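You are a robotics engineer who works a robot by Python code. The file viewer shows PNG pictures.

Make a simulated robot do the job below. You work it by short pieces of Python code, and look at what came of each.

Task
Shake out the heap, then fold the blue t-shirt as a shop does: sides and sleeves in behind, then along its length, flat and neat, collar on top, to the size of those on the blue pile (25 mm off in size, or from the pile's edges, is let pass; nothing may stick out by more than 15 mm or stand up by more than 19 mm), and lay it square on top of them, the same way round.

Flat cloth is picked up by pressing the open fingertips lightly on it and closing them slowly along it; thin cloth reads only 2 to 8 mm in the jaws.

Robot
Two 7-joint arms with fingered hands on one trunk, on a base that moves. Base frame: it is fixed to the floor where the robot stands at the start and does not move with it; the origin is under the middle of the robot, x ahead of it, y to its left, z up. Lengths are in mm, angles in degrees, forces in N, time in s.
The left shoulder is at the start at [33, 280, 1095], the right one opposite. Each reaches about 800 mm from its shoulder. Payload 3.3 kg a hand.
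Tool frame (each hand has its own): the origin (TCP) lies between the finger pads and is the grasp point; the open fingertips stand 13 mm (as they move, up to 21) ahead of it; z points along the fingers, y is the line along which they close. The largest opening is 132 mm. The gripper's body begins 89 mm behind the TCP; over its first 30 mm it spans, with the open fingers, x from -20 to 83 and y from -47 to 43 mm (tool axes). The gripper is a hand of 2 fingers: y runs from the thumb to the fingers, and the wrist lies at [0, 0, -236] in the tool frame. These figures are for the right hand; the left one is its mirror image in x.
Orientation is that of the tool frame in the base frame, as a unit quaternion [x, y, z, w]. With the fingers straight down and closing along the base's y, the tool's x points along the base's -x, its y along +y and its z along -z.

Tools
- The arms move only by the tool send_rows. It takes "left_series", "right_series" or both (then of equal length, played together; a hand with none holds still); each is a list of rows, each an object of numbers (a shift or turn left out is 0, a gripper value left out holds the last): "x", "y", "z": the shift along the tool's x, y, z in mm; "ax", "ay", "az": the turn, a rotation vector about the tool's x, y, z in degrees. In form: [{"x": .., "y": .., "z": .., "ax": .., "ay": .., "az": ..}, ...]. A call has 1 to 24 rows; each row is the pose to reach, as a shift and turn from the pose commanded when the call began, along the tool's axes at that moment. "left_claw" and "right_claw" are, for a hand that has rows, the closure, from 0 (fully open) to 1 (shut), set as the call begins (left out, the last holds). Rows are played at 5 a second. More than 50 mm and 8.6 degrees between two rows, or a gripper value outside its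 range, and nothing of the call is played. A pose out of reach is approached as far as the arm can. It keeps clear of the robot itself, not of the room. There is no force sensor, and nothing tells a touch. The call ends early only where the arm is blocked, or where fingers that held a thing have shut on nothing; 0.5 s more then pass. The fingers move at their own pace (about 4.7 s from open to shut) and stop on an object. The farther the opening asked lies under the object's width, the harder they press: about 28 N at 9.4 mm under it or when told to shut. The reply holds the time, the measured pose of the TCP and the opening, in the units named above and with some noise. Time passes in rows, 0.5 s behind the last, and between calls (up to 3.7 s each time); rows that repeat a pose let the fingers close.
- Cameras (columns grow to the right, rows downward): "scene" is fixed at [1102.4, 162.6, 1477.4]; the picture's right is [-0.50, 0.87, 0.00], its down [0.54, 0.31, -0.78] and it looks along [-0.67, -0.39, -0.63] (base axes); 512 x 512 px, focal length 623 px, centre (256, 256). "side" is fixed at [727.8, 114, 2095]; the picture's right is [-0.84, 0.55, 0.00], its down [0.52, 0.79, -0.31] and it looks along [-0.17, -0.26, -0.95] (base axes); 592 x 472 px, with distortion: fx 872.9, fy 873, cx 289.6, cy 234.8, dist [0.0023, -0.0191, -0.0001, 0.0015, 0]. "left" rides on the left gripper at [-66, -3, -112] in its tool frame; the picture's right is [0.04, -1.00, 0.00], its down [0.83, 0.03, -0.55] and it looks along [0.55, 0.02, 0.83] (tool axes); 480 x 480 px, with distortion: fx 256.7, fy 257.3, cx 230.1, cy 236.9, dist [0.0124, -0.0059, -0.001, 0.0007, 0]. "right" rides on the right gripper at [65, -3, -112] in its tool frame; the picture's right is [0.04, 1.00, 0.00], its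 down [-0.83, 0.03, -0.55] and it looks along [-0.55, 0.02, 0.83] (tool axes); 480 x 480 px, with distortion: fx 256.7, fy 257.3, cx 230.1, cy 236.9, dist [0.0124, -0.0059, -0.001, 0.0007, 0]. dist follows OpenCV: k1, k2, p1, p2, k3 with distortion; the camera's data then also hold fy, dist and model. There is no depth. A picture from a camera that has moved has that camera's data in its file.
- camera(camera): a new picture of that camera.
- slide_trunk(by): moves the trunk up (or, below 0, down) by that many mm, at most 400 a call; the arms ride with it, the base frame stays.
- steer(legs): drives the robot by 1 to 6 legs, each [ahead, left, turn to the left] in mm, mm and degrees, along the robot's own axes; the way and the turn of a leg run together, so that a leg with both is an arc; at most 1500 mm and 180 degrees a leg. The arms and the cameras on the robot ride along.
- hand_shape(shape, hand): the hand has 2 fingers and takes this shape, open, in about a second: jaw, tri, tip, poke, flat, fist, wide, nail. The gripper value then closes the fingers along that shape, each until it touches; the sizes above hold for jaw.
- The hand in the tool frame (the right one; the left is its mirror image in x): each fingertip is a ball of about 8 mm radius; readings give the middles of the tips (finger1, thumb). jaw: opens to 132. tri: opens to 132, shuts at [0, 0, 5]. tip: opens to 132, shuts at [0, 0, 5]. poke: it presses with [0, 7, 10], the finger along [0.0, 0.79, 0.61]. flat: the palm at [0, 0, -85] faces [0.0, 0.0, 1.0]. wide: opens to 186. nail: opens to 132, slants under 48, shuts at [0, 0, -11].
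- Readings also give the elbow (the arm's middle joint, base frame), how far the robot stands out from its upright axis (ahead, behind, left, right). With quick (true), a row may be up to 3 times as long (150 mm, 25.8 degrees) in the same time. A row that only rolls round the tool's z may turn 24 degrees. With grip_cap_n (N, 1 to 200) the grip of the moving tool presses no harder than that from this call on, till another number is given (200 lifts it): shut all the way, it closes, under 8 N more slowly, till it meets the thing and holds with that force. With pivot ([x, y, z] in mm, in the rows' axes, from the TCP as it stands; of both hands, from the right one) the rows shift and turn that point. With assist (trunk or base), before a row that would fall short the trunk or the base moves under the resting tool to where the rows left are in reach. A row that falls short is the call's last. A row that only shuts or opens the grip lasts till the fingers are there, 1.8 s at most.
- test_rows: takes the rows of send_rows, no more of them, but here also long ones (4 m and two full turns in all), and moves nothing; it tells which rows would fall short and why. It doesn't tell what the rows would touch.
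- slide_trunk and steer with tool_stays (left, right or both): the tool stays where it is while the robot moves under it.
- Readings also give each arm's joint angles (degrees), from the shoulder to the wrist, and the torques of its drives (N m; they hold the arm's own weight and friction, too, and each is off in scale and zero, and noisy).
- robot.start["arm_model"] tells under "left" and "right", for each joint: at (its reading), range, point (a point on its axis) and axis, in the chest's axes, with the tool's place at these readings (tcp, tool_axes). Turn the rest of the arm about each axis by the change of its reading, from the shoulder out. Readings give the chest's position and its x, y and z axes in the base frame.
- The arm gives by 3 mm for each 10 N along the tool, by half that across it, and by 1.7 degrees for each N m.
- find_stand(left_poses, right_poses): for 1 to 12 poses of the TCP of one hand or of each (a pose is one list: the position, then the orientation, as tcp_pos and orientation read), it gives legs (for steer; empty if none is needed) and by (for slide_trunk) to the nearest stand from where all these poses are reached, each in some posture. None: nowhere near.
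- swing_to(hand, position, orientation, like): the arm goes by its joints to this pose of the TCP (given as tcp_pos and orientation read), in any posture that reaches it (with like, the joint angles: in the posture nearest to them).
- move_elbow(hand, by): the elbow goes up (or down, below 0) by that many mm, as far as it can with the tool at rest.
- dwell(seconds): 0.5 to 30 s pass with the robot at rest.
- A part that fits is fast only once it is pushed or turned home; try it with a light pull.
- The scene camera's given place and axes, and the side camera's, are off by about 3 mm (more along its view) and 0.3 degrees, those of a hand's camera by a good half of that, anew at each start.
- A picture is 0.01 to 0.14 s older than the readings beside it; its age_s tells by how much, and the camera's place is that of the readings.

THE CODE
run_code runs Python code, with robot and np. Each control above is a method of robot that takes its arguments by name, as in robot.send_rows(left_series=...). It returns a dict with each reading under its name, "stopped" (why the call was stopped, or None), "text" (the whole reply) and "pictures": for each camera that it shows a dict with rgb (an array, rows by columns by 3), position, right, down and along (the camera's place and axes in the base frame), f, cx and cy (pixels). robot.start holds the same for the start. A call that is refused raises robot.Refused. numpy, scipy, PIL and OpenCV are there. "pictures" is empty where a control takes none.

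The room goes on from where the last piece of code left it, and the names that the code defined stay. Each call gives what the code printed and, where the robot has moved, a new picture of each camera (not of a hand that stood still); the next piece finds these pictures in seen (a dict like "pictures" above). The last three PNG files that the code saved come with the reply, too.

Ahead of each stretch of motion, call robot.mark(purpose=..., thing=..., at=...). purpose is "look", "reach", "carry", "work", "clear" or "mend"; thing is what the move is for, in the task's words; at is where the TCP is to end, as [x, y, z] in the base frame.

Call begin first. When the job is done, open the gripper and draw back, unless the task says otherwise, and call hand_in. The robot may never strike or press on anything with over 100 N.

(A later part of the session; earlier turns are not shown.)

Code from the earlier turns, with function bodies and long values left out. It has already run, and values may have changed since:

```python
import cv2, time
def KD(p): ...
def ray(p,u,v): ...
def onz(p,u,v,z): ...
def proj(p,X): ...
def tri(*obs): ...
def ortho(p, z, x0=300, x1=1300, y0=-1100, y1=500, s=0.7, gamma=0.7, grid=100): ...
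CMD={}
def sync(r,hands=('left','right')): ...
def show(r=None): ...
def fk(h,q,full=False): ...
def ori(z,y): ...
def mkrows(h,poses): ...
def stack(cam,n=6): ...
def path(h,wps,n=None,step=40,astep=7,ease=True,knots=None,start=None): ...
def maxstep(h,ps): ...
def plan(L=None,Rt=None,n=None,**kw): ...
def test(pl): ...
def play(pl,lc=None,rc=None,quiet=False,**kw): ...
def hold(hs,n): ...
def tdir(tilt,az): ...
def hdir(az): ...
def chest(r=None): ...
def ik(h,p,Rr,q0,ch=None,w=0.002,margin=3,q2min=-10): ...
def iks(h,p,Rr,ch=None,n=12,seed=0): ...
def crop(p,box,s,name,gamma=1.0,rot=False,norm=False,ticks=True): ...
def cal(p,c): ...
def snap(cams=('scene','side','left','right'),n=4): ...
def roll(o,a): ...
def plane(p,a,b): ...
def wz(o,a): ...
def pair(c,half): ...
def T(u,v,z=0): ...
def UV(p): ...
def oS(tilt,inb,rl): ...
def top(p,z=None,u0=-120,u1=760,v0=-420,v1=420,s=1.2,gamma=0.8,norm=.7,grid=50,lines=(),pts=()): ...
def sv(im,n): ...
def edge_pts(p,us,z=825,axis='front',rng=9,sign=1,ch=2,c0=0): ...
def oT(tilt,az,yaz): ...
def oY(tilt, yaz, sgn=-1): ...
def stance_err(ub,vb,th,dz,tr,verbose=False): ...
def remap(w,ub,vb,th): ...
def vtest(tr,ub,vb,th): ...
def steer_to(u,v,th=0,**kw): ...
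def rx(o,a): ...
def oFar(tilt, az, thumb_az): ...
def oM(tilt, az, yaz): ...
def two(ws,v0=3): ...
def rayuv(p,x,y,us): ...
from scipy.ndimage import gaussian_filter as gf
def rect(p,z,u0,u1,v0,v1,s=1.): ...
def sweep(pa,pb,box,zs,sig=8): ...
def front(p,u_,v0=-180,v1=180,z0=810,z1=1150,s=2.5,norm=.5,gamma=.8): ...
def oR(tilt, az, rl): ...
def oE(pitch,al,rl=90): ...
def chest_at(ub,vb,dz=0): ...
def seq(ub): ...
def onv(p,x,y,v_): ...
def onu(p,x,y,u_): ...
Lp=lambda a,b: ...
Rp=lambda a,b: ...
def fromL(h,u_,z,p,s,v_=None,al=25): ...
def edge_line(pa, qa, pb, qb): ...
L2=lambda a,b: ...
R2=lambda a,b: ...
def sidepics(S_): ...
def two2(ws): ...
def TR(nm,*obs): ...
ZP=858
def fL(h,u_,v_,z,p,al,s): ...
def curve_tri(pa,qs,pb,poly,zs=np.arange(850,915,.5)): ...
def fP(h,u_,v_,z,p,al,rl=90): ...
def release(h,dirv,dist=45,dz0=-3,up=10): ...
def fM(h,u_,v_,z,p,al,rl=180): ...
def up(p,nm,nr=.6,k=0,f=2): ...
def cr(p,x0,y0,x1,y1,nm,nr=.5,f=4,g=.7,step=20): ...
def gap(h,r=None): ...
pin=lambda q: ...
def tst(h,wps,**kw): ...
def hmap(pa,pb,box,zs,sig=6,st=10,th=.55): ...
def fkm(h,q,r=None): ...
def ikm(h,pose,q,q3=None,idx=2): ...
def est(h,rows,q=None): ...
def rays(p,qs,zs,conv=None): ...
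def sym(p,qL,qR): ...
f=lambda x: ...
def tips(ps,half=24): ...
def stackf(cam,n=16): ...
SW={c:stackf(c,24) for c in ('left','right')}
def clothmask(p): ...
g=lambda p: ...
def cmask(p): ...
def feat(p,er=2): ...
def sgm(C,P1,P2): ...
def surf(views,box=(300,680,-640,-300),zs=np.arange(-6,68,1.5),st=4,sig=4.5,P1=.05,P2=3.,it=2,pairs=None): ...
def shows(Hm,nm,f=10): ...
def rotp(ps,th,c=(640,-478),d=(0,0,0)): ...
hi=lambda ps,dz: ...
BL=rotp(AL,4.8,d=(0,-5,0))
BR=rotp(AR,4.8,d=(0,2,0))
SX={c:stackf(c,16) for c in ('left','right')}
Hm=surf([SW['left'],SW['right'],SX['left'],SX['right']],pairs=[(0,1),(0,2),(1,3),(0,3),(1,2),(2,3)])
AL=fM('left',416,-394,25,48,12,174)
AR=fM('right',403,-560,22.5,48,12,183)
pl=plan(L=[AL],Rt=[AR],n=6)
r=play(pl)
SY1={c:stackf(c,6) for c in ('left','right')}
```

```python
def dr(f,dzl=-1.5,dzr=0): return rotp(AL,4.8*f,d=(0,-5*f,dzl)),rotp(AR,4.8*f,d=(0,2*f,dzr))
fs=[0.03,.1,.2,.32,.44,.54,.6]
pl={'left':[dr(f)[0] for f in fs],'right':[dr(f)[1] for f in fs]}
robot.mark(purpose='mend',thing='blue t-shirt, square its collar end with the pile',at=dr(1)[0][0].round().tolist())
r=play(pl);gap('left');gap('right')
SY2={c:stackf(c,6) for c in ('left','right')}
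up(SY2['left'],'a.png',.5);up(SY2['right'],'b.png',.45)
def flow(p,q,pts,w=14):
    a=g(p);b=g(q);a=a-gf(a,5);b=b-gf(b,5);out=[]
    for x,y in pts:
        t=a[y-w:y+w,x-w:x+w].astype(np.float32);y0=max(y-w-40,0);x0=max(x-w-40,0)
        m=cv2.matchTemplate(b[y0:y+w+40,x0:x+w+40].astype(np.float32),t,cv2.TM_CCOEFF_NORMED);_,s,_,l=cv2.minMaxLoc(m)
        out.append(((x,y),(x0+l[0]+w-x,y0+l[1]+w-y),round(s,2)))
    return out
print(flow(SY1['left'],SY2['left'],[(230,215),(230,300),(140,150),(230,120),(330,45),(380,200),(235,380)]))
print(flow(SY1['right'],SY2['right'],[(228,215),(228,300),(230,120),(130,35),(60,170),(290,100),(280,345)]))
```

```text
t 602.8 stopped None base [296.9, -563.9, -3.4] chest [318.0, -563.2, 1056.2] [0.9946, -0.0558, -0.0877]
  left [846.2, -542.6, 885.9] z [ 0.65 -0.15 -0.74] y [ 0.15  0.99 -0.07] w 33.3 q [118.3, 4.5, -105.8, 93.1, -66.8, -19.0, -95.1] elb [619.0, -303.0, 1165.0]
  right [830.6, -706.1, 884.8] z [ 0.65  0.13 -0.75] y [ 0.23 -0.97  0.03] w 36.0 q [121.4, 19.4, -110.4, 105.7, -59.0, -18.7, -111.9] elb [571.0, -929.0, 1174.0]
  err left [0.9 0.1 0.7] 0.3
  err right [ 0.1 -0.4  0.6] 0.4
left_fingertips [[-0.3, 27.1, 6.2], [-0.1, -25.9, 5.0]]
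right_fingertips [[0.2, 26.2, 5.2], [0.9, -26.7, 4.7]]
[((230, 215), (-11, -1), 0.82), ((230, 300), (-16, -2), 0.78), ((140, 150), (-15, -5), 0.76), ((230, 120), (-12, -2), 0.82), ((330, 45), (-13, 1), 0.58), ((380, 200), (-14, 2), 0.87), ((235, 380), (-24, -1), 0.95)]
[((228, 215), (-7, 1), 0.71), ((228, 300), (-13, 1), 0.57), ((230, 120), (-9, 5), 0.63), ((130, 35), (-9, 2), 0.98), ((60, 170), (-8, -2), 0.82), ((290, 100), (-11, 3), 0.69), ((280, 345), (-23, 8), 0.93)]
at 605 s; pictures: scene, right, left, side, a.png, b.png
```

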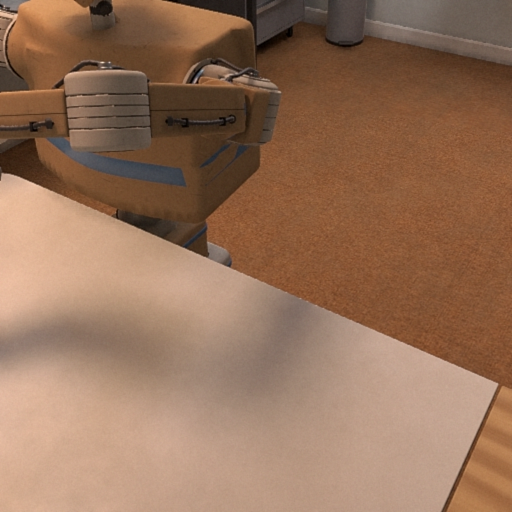

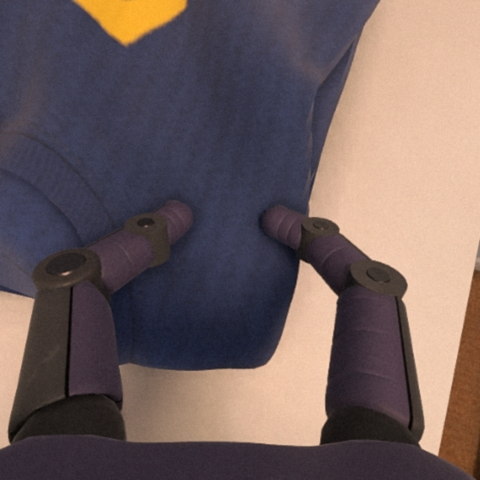

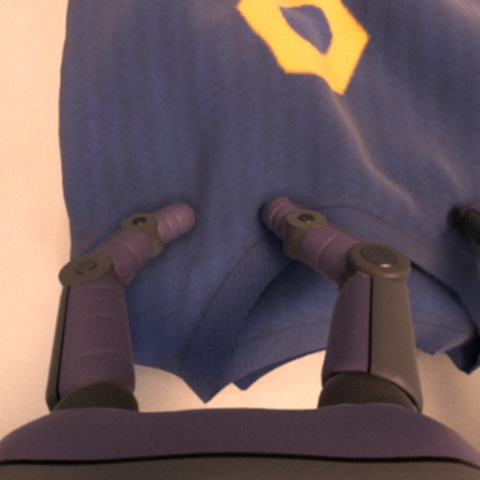

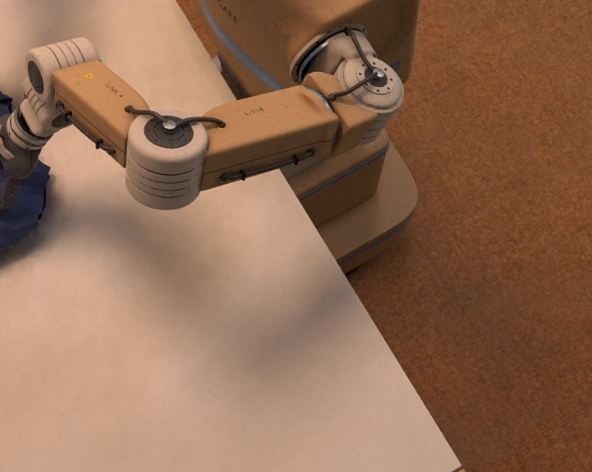

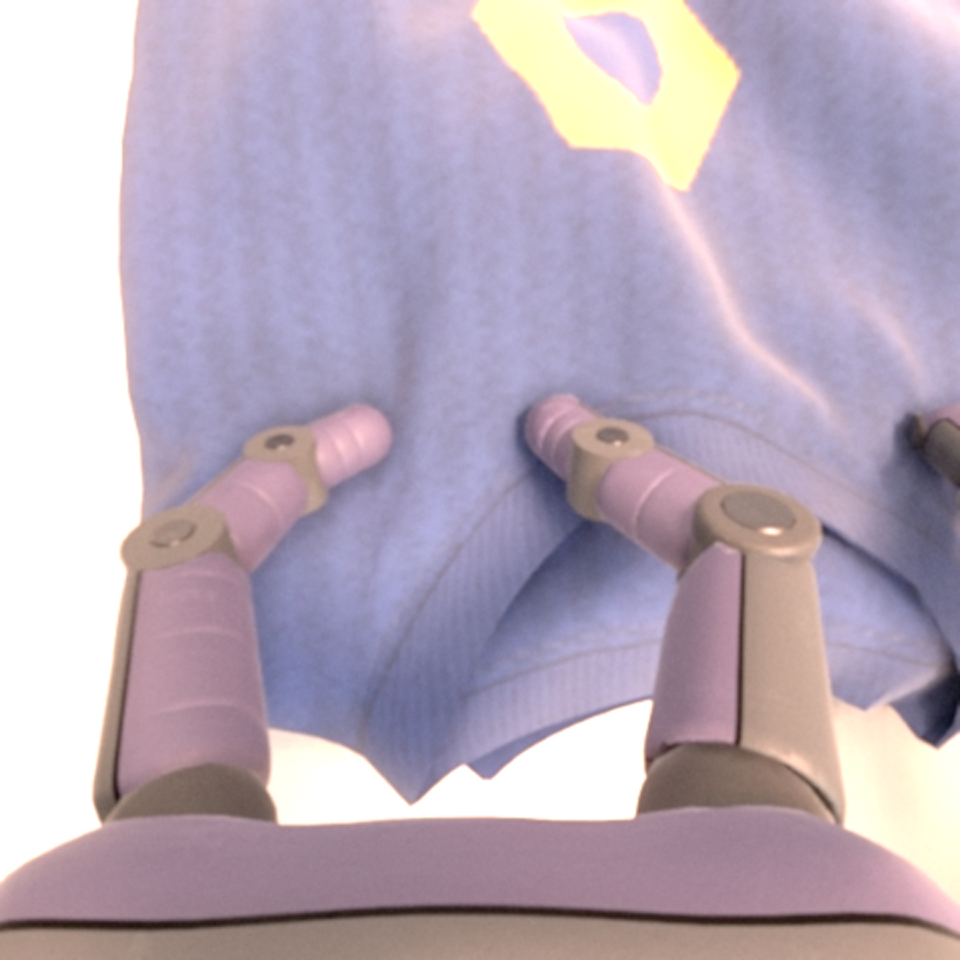

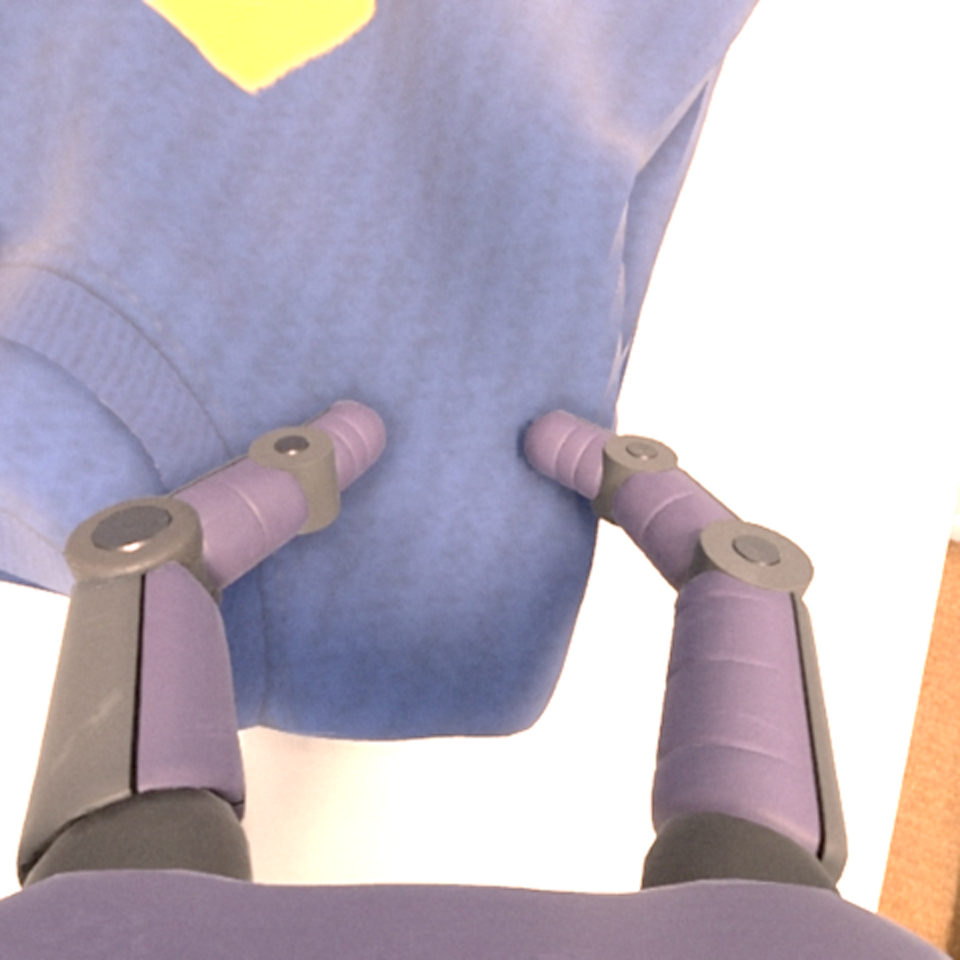

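```python
GL=fP('left',386,-334,10,38,22)
hd=np.array([np.cos(np.radians(22)),-np.sin(np.radians(22))])
PL=fP('left',386-48*hd[0],-334-48*hd[1]+6,12,38,22)
print(tips(GL,25.5),tips(PL,25.5),pin(PL))
cl,cr_=CMD['left'],CMD['right']
wl=[hi(cl,22),fM('left',385,-360,72,43,16,135),fP('left',338,-306,45,38,22),PL]
GR=fM('right',360,-556,21,48,12,180)
wr=[hi(cr_,20),hi(GR,24)]
Lr=path('left',wl,n=17);Rr=path('right',wr,n=8);Rr+=[Rr[-1]]*(len(Lr)-8)
print(maxstep('left',Lr),maxstep('right',Rr))
r=test({'left':Lr+[GL],'right':Rr+[GR]})
print(est('left',Lr+[GL])[-2:],est('right',Rr+[GR])[-1])
for q in Lr[::2]: print(tips(q,25.5))
```

```text
[[370.7, -327.8, -9.5], [399.8, -339.6, 30.7]] [[326.2, -303.8, -7.5], [355.3, -315.6, 32.7]] [ 341.49517498 -310.01888352   12.        ]
(np.float64(19.02204742962128), np.float64(5.59031505228207)) (np.float64(13.863195149688847), np.float64(1.2024516385384276))
TEST 18 rows: every row is in reach
left fingertips at the last pose, as now bent (base frame): [[813.0, -461.0, 848.0], [842.0, -475.0, 889.0]]
right fingertips at the last pose, as now bent (base frame): [[791.0, -714.0, 879.0], [784.0, -662.0, 880.0]]
[([107.0, 39.0, -98.0, 133.0, -63.0, -41.0, -26.0], [136.0, -16.0, 1104.0]), ([105.0, 34.0, -98.0, 120.0, -56.0, -39.0, -36.0], [150.0, -37.0, 1096.0])] ([123.0, 14.0, -109.0, 115.0, -67.0, -22.0, -91.0], [161.0, -785.0, 1185.0])
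[[414.1, -383.0, 36.9], [410.0, -433.7, 40.5]]
[[409.3, -378.3, 52.8], [409.7, -428.4, 62.3]]
[[397.2, -362.3, 59.0], [403.5, -409.9, 76.0]]
[[382.9, -344.3, 59.6], [394.7, -387.6, 83.7]]
[[368.1, -330.3, 56.3], [385.2, -367.7, 86.4]]
[[349.0, -314.7, 50.2], [370.8, -344.9, 85.0]]
[[331.7, -302.5, 40.5], [357.5, -324.2, 78.8]]
[[322.9, -299.5, 26.8], [351.8, -312.0, 66.9]]
[[326.2, -303.8, -7.5], [355.3, -315.6, 32.7]]
at 605 s; pictures: scene, side
```

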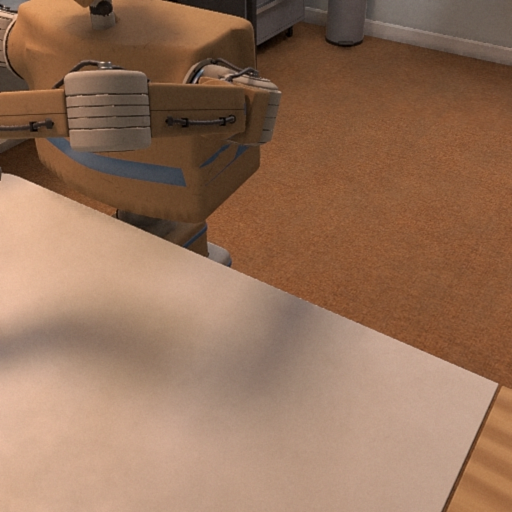

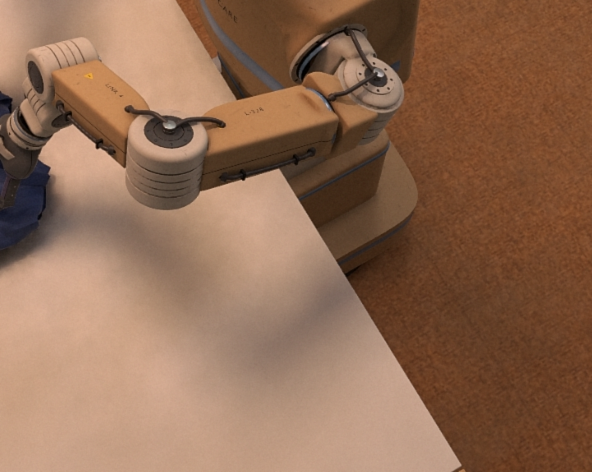

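```python
GR=fM('right',356,-554,21,48,12,180)
Rr=path('right',[hi(cr_,20),hi(GR,26)],n=8);Rr+=[Rr[-1]]*(15-8);Lr=path('left',wl,n=15)
robot.mark(purpose='mend',thing='blue t-shirt, left shoulder edge',at=GL[0].round().tolist())
r=play({'left':Lr,'right':Rr})
SZ1={c:stackf(c,8) for c in ('left','right')}
up(SZ1['left'],'a.png',.45,k=1);up(SZ1['right'],'b.png',.45)
print(UV(SZ1['left']['position'])-[0,0,ZP])
```

```text
t 609.1 stopped None base [296.9, -563.9, -3.4] chest [317.6, -562.2, 1056.5] [0.9946, -0.0559, -0.0871]
  left [780.9, -439.7, 873.9] z [ 0.71 -0.34 -0.62] y [-0.55  0.27 -0.79] w 35.4 q [107.3, 38.9, -97.2, 133.0, -64.6, -41.4, -25.0] elb [597.0, -136.0, 1105.0]
  right [780.4, -685.7, 909.6] z [ 0.66  0.1  -0.75] y [ 0.15 -0.99 -0.  ] w 35.7 q [127.6, 14.7, -106.7, 116.0, -68.4, -16.9, -90.4] elb [561.0, -905.0, 1205.0]
  err left [ 0.8 -0.9  0.2] 0.2
  err right [0.2 0.  0.9] 0.4
[ 282.56963453 -216.78508168   86.4       ]
at 609 s; pictures: scene, right, left, side, a.png, b.png
```

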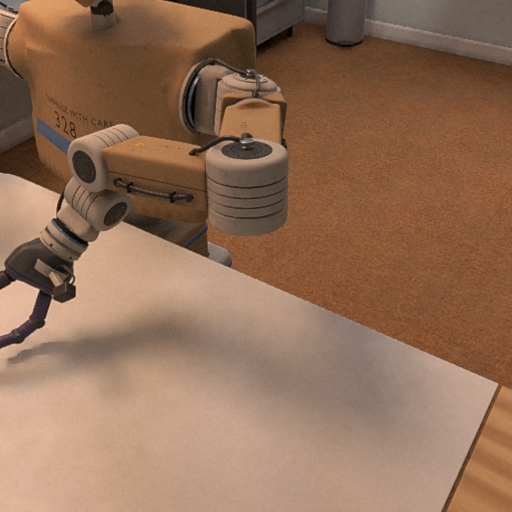

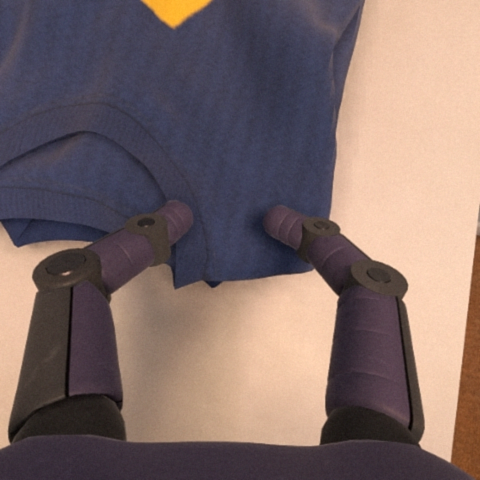

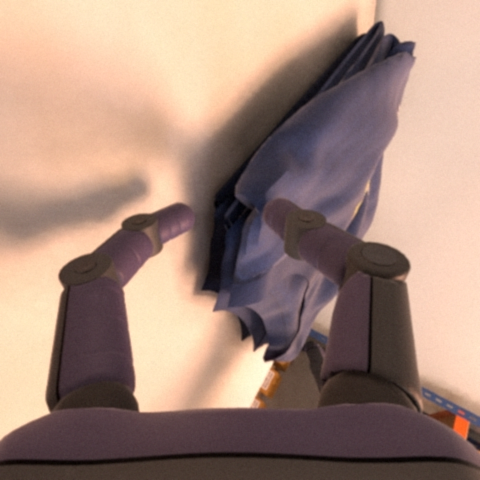

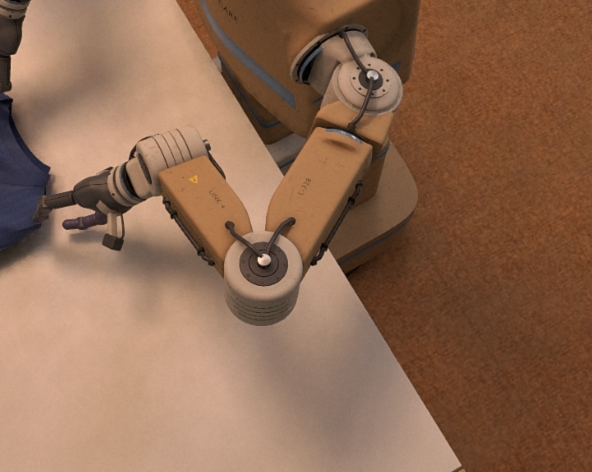

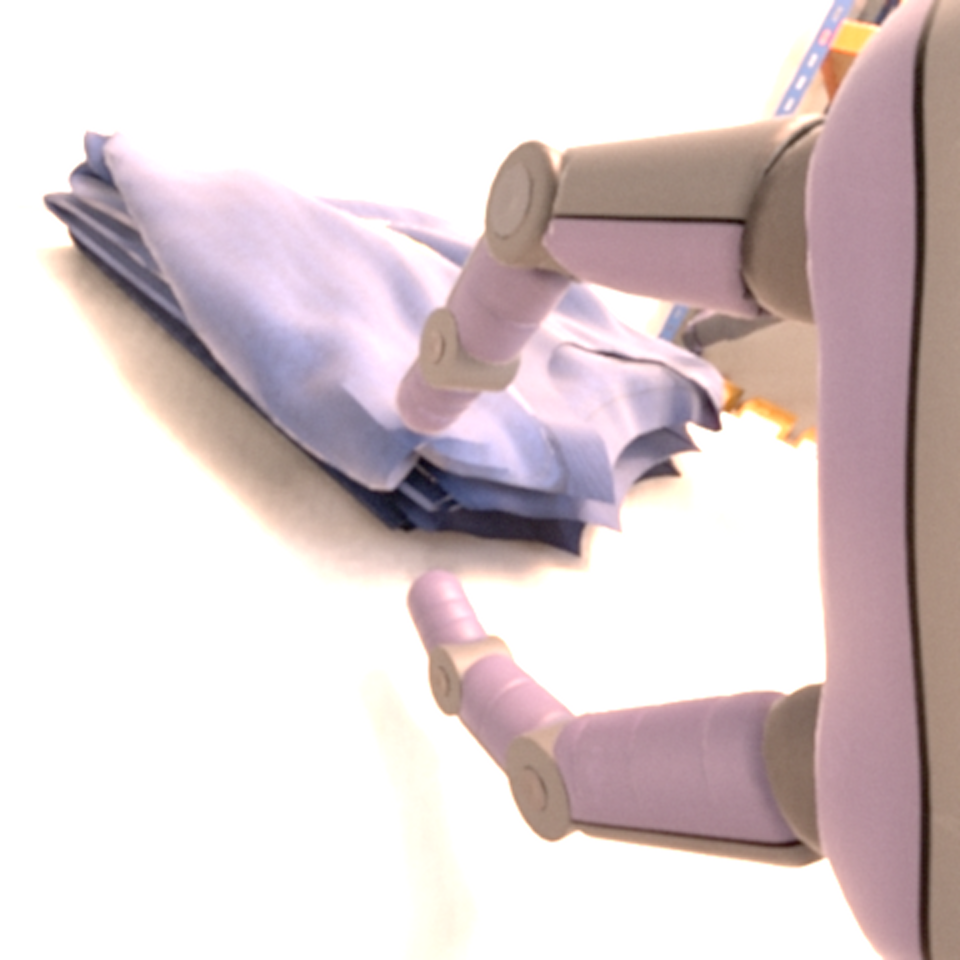

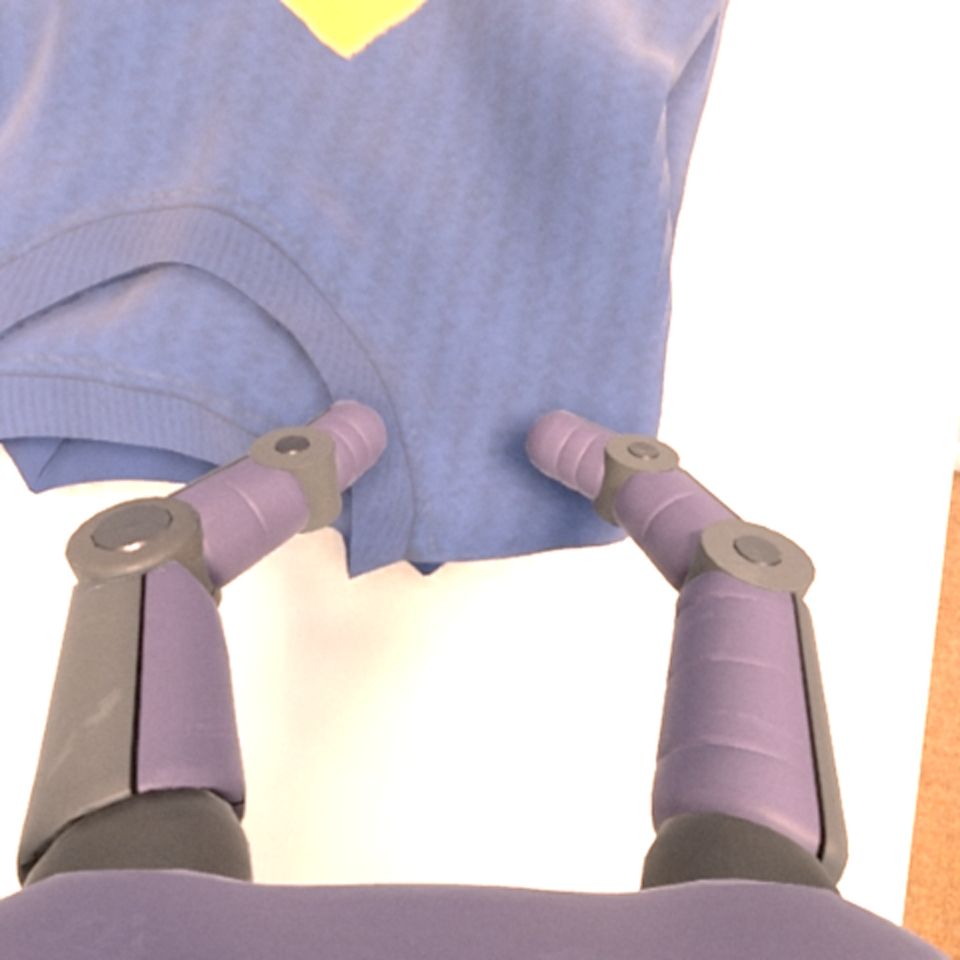

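```python
SZ1['left']=stackf('left',16);SZ1['side']=stackf('side',12)
rot=dict(rgb=np.ascontiguousarray(np.rot90(SZ1['left']['rgb'],1)))
cr(rot,130,160,330,300,'a.png',nr=.5,f=6,step=10,g=.6)
cr(rot,10,50,250,250,'b.png',nr=.55,f=5,step=10,g=.7)
cr(SZ1['side'],0,140,90,280,'c.png',nr=.36,f=6,step=10,g=.7)
```

```text
at 609 s; pictures: a.png, b.png, c.png
```

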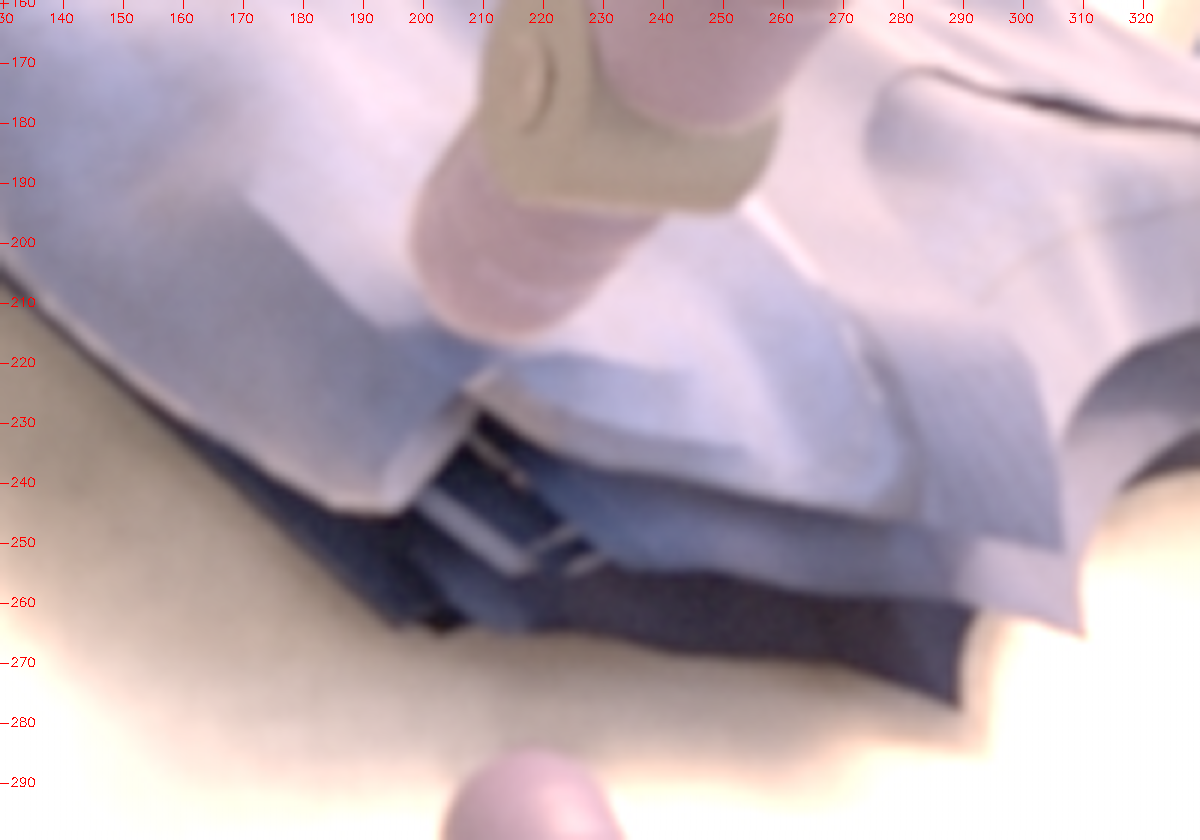

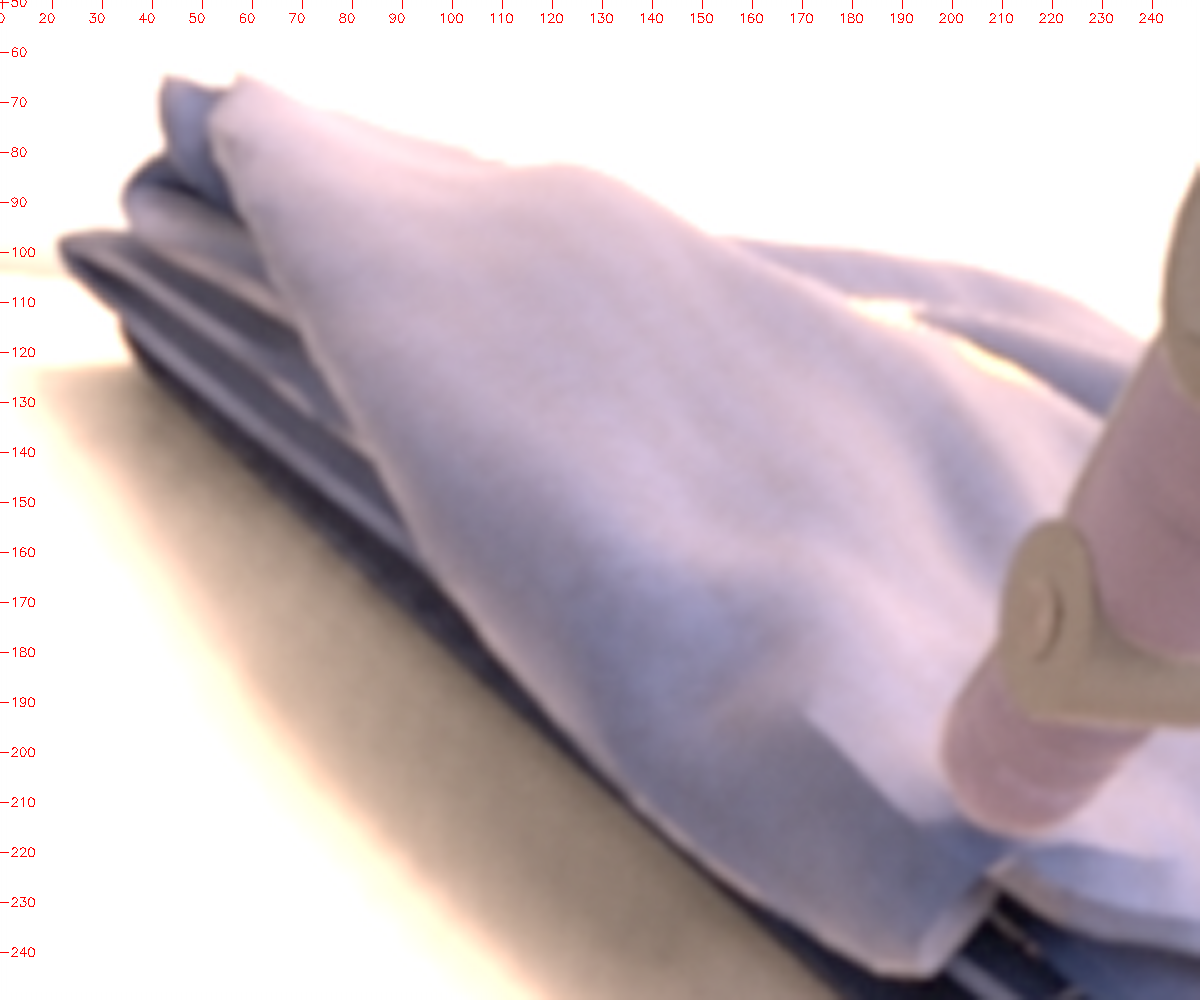

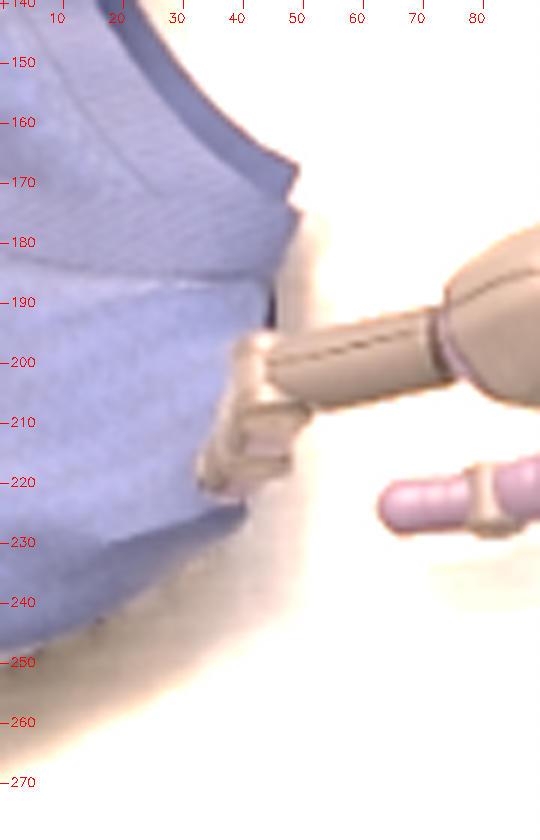

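```python
L1=lambda a,b:(479-b,a)
a,s_=SZ1['left'],SZ1['side']
TR('corner top',(a,*L1(208,225)),(s_,40,224))
TR('corner bottom',(a,*L1(193,244)),(s_,39,227))
TR('tip',(a,*L1(307,251)),(s_,49.5,175))
TR('pile tip',(a,*L1(310,265)),(s_,49.5,167))
TR('crease end',(a,*L1(170,193)),(s_,17,230))
curve_tri(a,[L1(*q) for q in [(183,243),(165,232),(145,218),(125,198),(110,181)]],s_,[(39,227),(30,233),(20,241),(10,246),(0,249)],zs=np.arange(820,900,.5))
print('left edge vs top view')
edge=[(197,275),(194,255),(190,230),(187,200),(185.5,180),(184.5,150),(183,120),(183,95)]
curve_tri(a,[L1(*q) for q in [(145,218),(125,198),(110,181),(95,163),(80,133),(68,111),(58,90)]],SW['left'],edge,zs=np.arange(820,910,.5))
rays(a,[('pile corner lo',L1(219,255)),('pile corner up',L1(219,240)),('pile side',L1(60,133))],[-20,-15,-10,-5,0,5])
```

```text
corner top [ 361. -317.   14.] [3.3, 3.3]
corner bottom [ 367. -321.   -6.] [1.0, 1.0]
tip [ 318. -386.    2.] [0.9, 0.9]
pile tip [ 314. -408.  -18.] [0.3, 0.3]
crease end [ 396. -323.   14.] [0.1, 0.1]
(236, 183) [ 374. -321.  -10.] 0.1
(247, 165) [ 390. -319.  -10.] 0.1
(261, 145) [ 407. -315.   -9.] 0.1
(281, 125) [ 434. -318.   -9.] 0.7
(298, 110) [ 434. -306.    6.] 4.4
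left edge vs top view
(261, 145) [ 405. -314.   -8.] 3.3
(281, 125) [ 426. -313.   -4.] 0.2
(298, 110) [ 448. -314.   -2.] 0.2
(316, 95) [ 473. -316.    0.] 0.3
(346, 80) [ 506. -322.   10.] 0.3
(368, 68) [ 540. -328.   16.] 0.3
(389, 58) [ 574. -335.   24.] 0.3
pile corner lo [(-20, [362.0, -347.0]), (-15, [358.0, -341.0]), (-10, [354.0, -335.0]), (-5, [351.0, -329.0]), (0, [347.0, -323.0]), (5, [343.0, -316.0])]
pile corner up [(-20, [375.0, -362.0]), (-15, [371.0, -355.0]), (-10, [366.0, -348.0]), (-5, [362.0, -341.0]), (0, [358.0, -334.0]), (5, [353.0, -328.0])]
pile side [(-20, [590.0, -341.0]), (-15, [575.0, -336.0]), (-10, [561.0, -330.0]), (-5, [547.0, -324.0]), (0, [532.0, -318.0]), (5, [518.0, -312.0])]
at 609 s; pictures: none, as the robot has not moved
```

```python
def to_tool(p,x,y,ps):
    o=np.array(p['position']);d=onz(p,x,y,800)-o
    ol=ps[1].inv().apply(o-ps[0]);dl=ps[1].inv().apply(d);t=-ol[0]/dl[0];return (ol+t*dl)
outl=[to_tool(a,*Lp(*q),CMD['left']) for q in [(437,597),(410,600),(432,660),(450,712),(480,735),(510,775),(555,838),(700,850),(800,862)]]
print(np.round(outl))
def low(ps,dh=0): return min((UV(ps[0]+ps[1].apply(q+np.array([0,dh,0])))[2]-ZP) for q in outl[1:])
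G1=fP('left',400,-327,3.5,48,50)
print(tips(G1,30.5),low(G1,5),low(CMD['left']))
pre=fP('left',378,-298,6,47,46)
Lr=path('left',[fP('left',352,-294,10,42,33),pre,G1],n=10)
for q in Lr: print(tips(q,30.5),round(low(q,5)))
r=test({'left':Lr});print(est('left',Lr)[-1])
```

```text
[[  0.  25.   6.]
 [  0.  28.  22.]
 [  0.  43.  10.]
 [  0.  53.   1.]
 [  0.  54. -12.]
 [  0.  58. -23.]
 [  0.  64. -37.]
 [  0.  49. -67.]
 [  0.  43. -81.]]
[[385.0, -309.1, -16.2], [414.1, -343.9, 24.7]] -32.22167242565126 -27.32261348307759
[[324.2, -298.9, -11.4], [359.0, -314.1, 36.3]] -31
[[326.4, -292.0, -11.5], [361.2, -309.3, 35.5]] -31
[[330.1, -285.4, -11.7], [364.7, -305.3, 34.4]] -31
[[334.9, -282.3, -12.0], [369.1, -304.9, 33.2]] -30
[[341.0, -281.1, -12.4], [374.5, -306.5, 31.8]] -30
[[348.3, -280.7, -13.0], [381.0, -308.8, 30.2]] -30
[[357.0, -281.0, -13.7], [388.6, -311.7, 28.5]] -30
[[367.5, -285.2, -14.6], [398.0, -318.1, 26.8]] -31
[[378.8, -300.3, -15.6], [408.4, -334.4, 25.4]] -32
[[385.0, -309.1, -16.2], [414.1, -343.9, 24.7]] -32
TEST 10 rows: every row is in reach
left fingertips at the last pose, as now bent (base frame): [[831.0, -446.0, 845.0], [853.0, -477.0, 880.0]]
([104.0, 40.0, -95.0, 98.0, -49.0, -0.0, -79.0], [137.0, -13.0, 1090.0])
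at 609 s; pictures: scene, side
```

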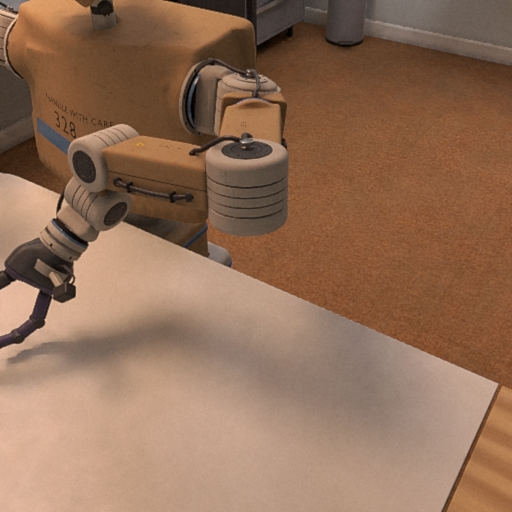

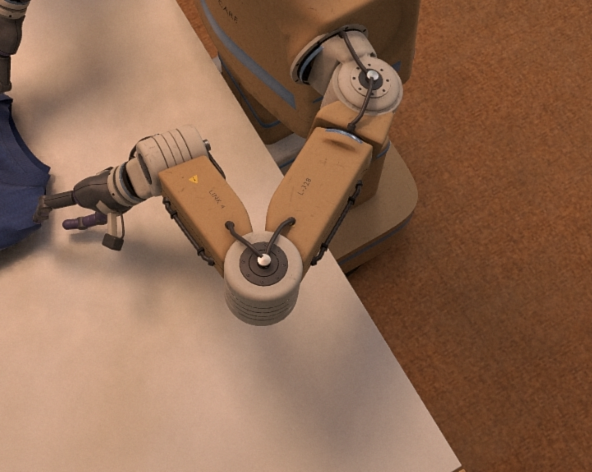

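```python
G1=fP('left',401,-327,5,48,50)
Lr=path('left',[fP('left',368,-303,10,44,38),G1],n=8)
for q in Lr[::2]+[Lr[-1]]: print(tips(q,30.5),round(low(q,5)))
Rr=[CMD['right']]*3+path('right',[GR],n=5)
assert 'every row' in test({'left':Lr,'right':Rr})['text']
robot.mark(purpose='mend',thing='blue t-shirt, left shoulder edge',at=G1[0].round().tolist())
r=play({'left':Lr,'right':Rr},lc=0.665);gap('left');gap('right')
SZ2={c:stackf(c,8) for c in ('left','right','side')}
up(SZ2['left'],'a.png',.5,k=1);up(SZ2['right'],'b.png',.45)
```

```text
[[325.3, -300.2, -11.3], [360.2, -315.6, 36.4]] -31
[[337.6, -292.8, -11.1], [372.0, -314.2, 34.6]] -30
[[356.2, -289.7, -11.5], [388.9, -317.5, 31.8]] -29
[[380.0, -304.4, -14.0], [409.9, -337.9, 27.3]] -30
[[386.0, -309.1, -14.7], [415.1, -343.9, 26.2]] -31
TEST 8 rows: every row is in reach
left fingertips at the last pose, as now bent (base frame): [[832.0, -446.0, 847.0], [854.0, -477.0, 881.0]]
right fingertips at the last pose, as now bent (base frame): [[787.0, -711.0, 880.0], [780.0, -660.0, 880.0]]
t 611.2 stopped None base [296.9, -563.9, -3.4] chest [317.9, -562.1, 1056.5] [0.9946, -0.0559, -0.0874]
  left [840.7, -458.8, 868.5] z [ 0.4  -0.54 -0.74] y [-0.44  0.6  -0.67] w 43.8 q [103.6, 39.8, -93.2, 98.9, -50.1, -0.6, -79.2] elb [597.0, -133.0, 1092.0]
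  right [780.2, -685.2, 883.5] z [ 0.66  0.1  -0.75] y [ 0.15 -0.99 -0.  ] w 36.0 q [124.2, 13.9, -108.6, 116.6, -67.5, -21.4, -89.6] elb [571.0, -902.0, 1190.0]
  err left [ 0.4 -0.5  1. ] 0.2
  err right [-0.   0.5  0.8] 0.3
left_fingertips [[0.0, 30.1, 4.4], [-0.1, -30.7, 4.8]]
right_fingertips [[0.2, 26.2, 5.2], [-0.4, -26.5, 4.7]]
at 611 s; pictures: scene, right, left, side, a.png, b.png
```

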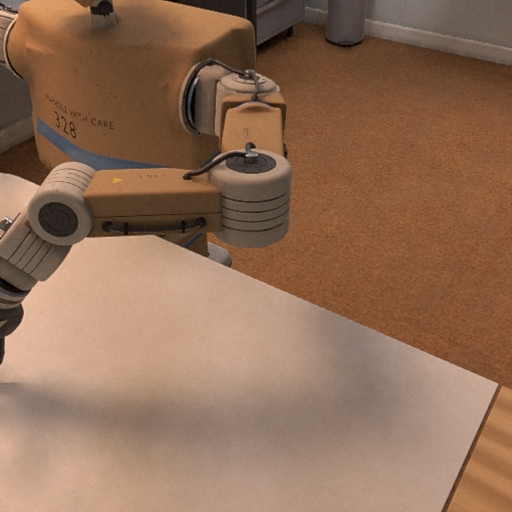

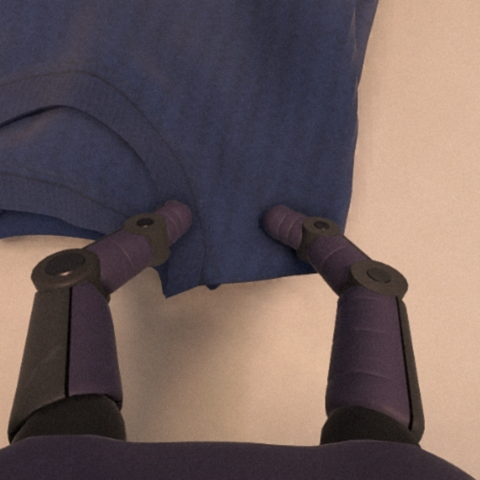

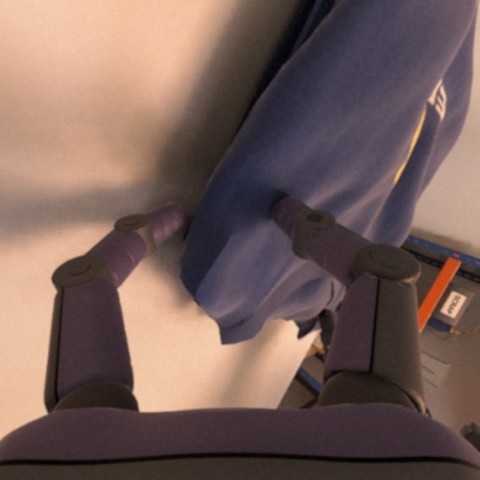

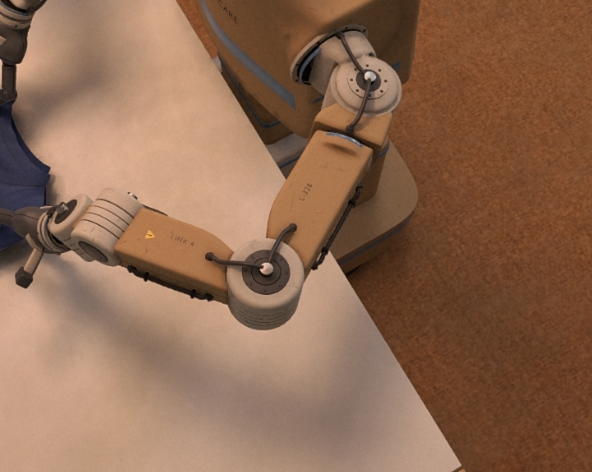

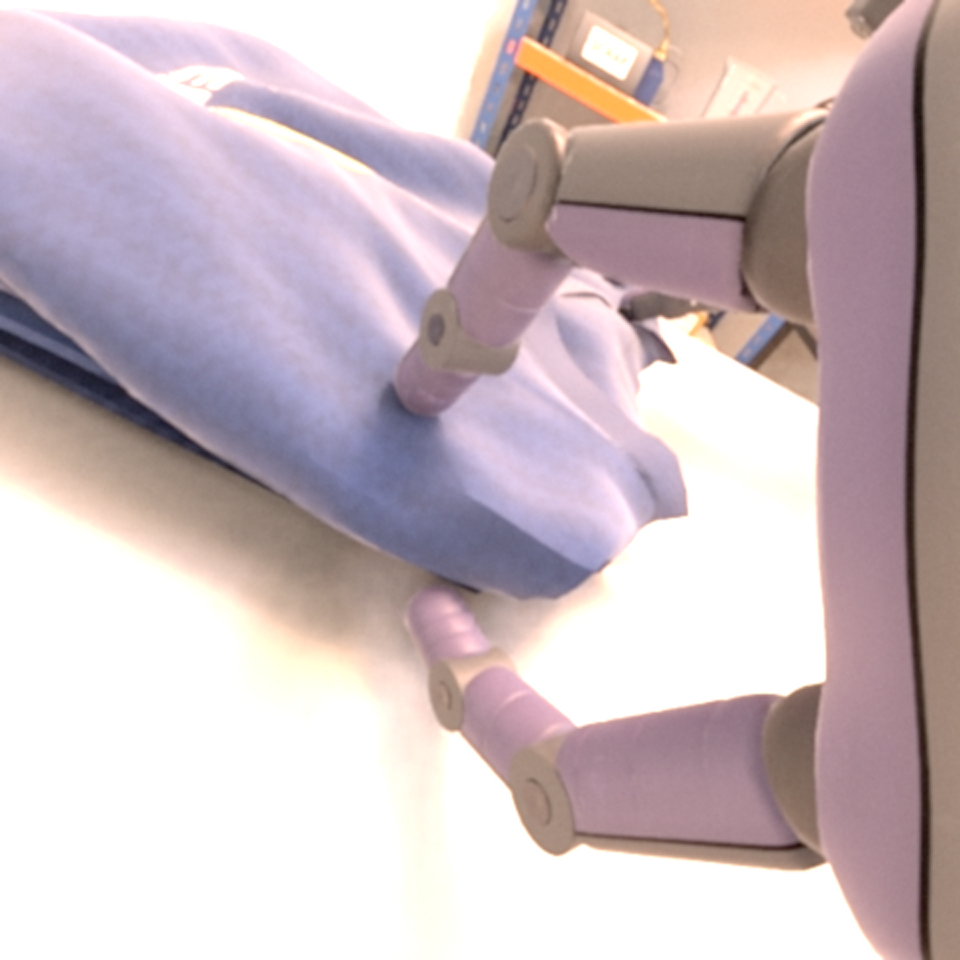

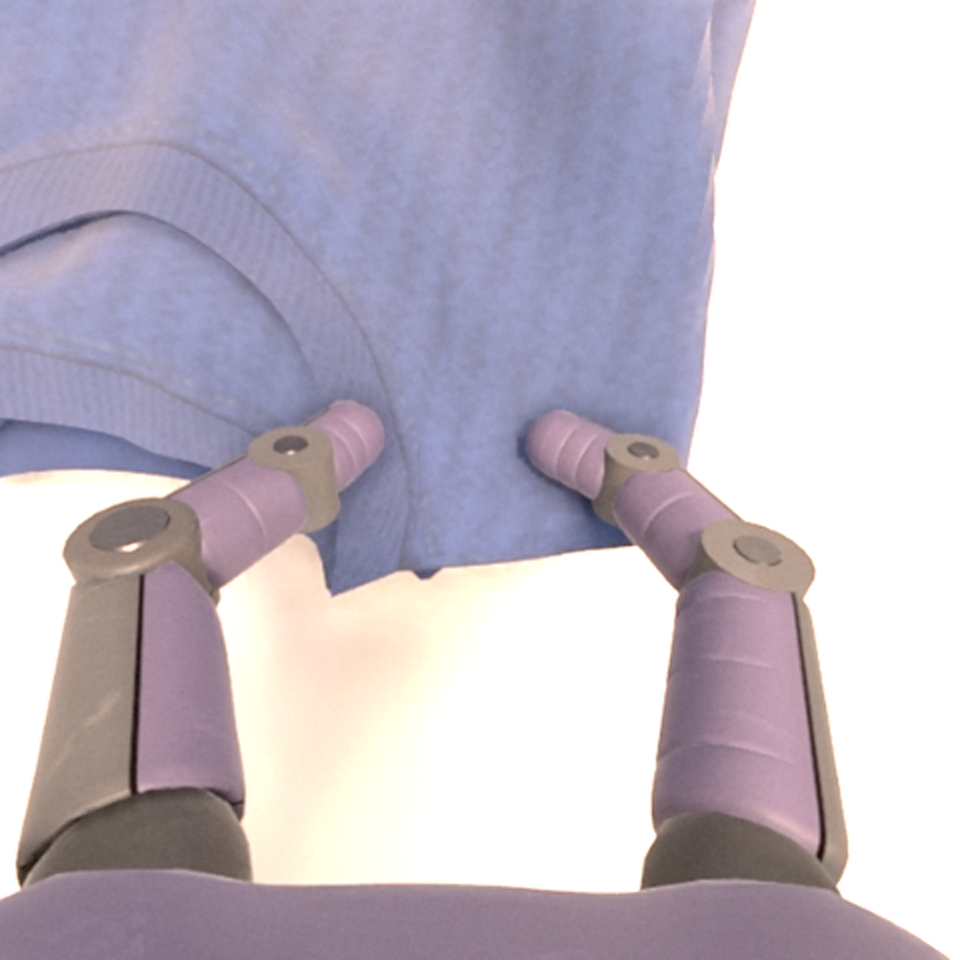

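```python
rows=[fP('left',u_,v_,z,48,50) for u_,v_,z in [(402,-329.5,5.5),(403.5,-332.5,6),(405,-335,7.5),(406.5,-337,10),(408,-338.5,12.5),(409,-339.5,15),(410,-340.5,17.5),(411,-341,19.5),(411,-341,20.5),(411,-341,21)]]
robot.mark(purpose='mend',thing='blue t-shirt, pinch the left shoulder edge',at=rows[-1][0].round().tolist())
r=play({'left':rows},lc=1.0);gap('left')
SZ3={c:stackf(c,8) for c in ('left','right','side')}
up(SZ3['left'],'a.png',.5,k=1);cr(SZ3['side'],0,90,90,290,'b.png',nr=.36,f=5,step=10,g=.8)
```

```text
t 613.5 stopped None base [296.9, -564.0, -3.4] chest [317.9, -562.2, 1056.4] [0.9946, -0.056, -0.0874]
  left [850.2, -473.2, 883.9] z [ 0.4  -0.54 -0.74] y [-0.44  0.6  -0.67] w 0.0 q [105.2, 36.3, -92.4, 95.1, -51.6, 0.8, -78.3] elb [604.0, -148.0, 1100.0]
  right [779.8, -685.8, 883.2] z [ 0.66  0.1  -0.75] y [ 0.15 -0.99 -0.  ] w 23.5 q [124.2, 14.0, -108.6, 116.7, -67.5, -21.4, -89.5] elb [571.0, -902.0, 1190.0]
  err left [ 0.8 -0.3  0.4] 0.3
left_fingertips [[-0.3, 13.1, 7.3], [-0.1, -5.3, 5.8]]
at 614 s; pictures: scene, right, left, side, a.png, b.png
```

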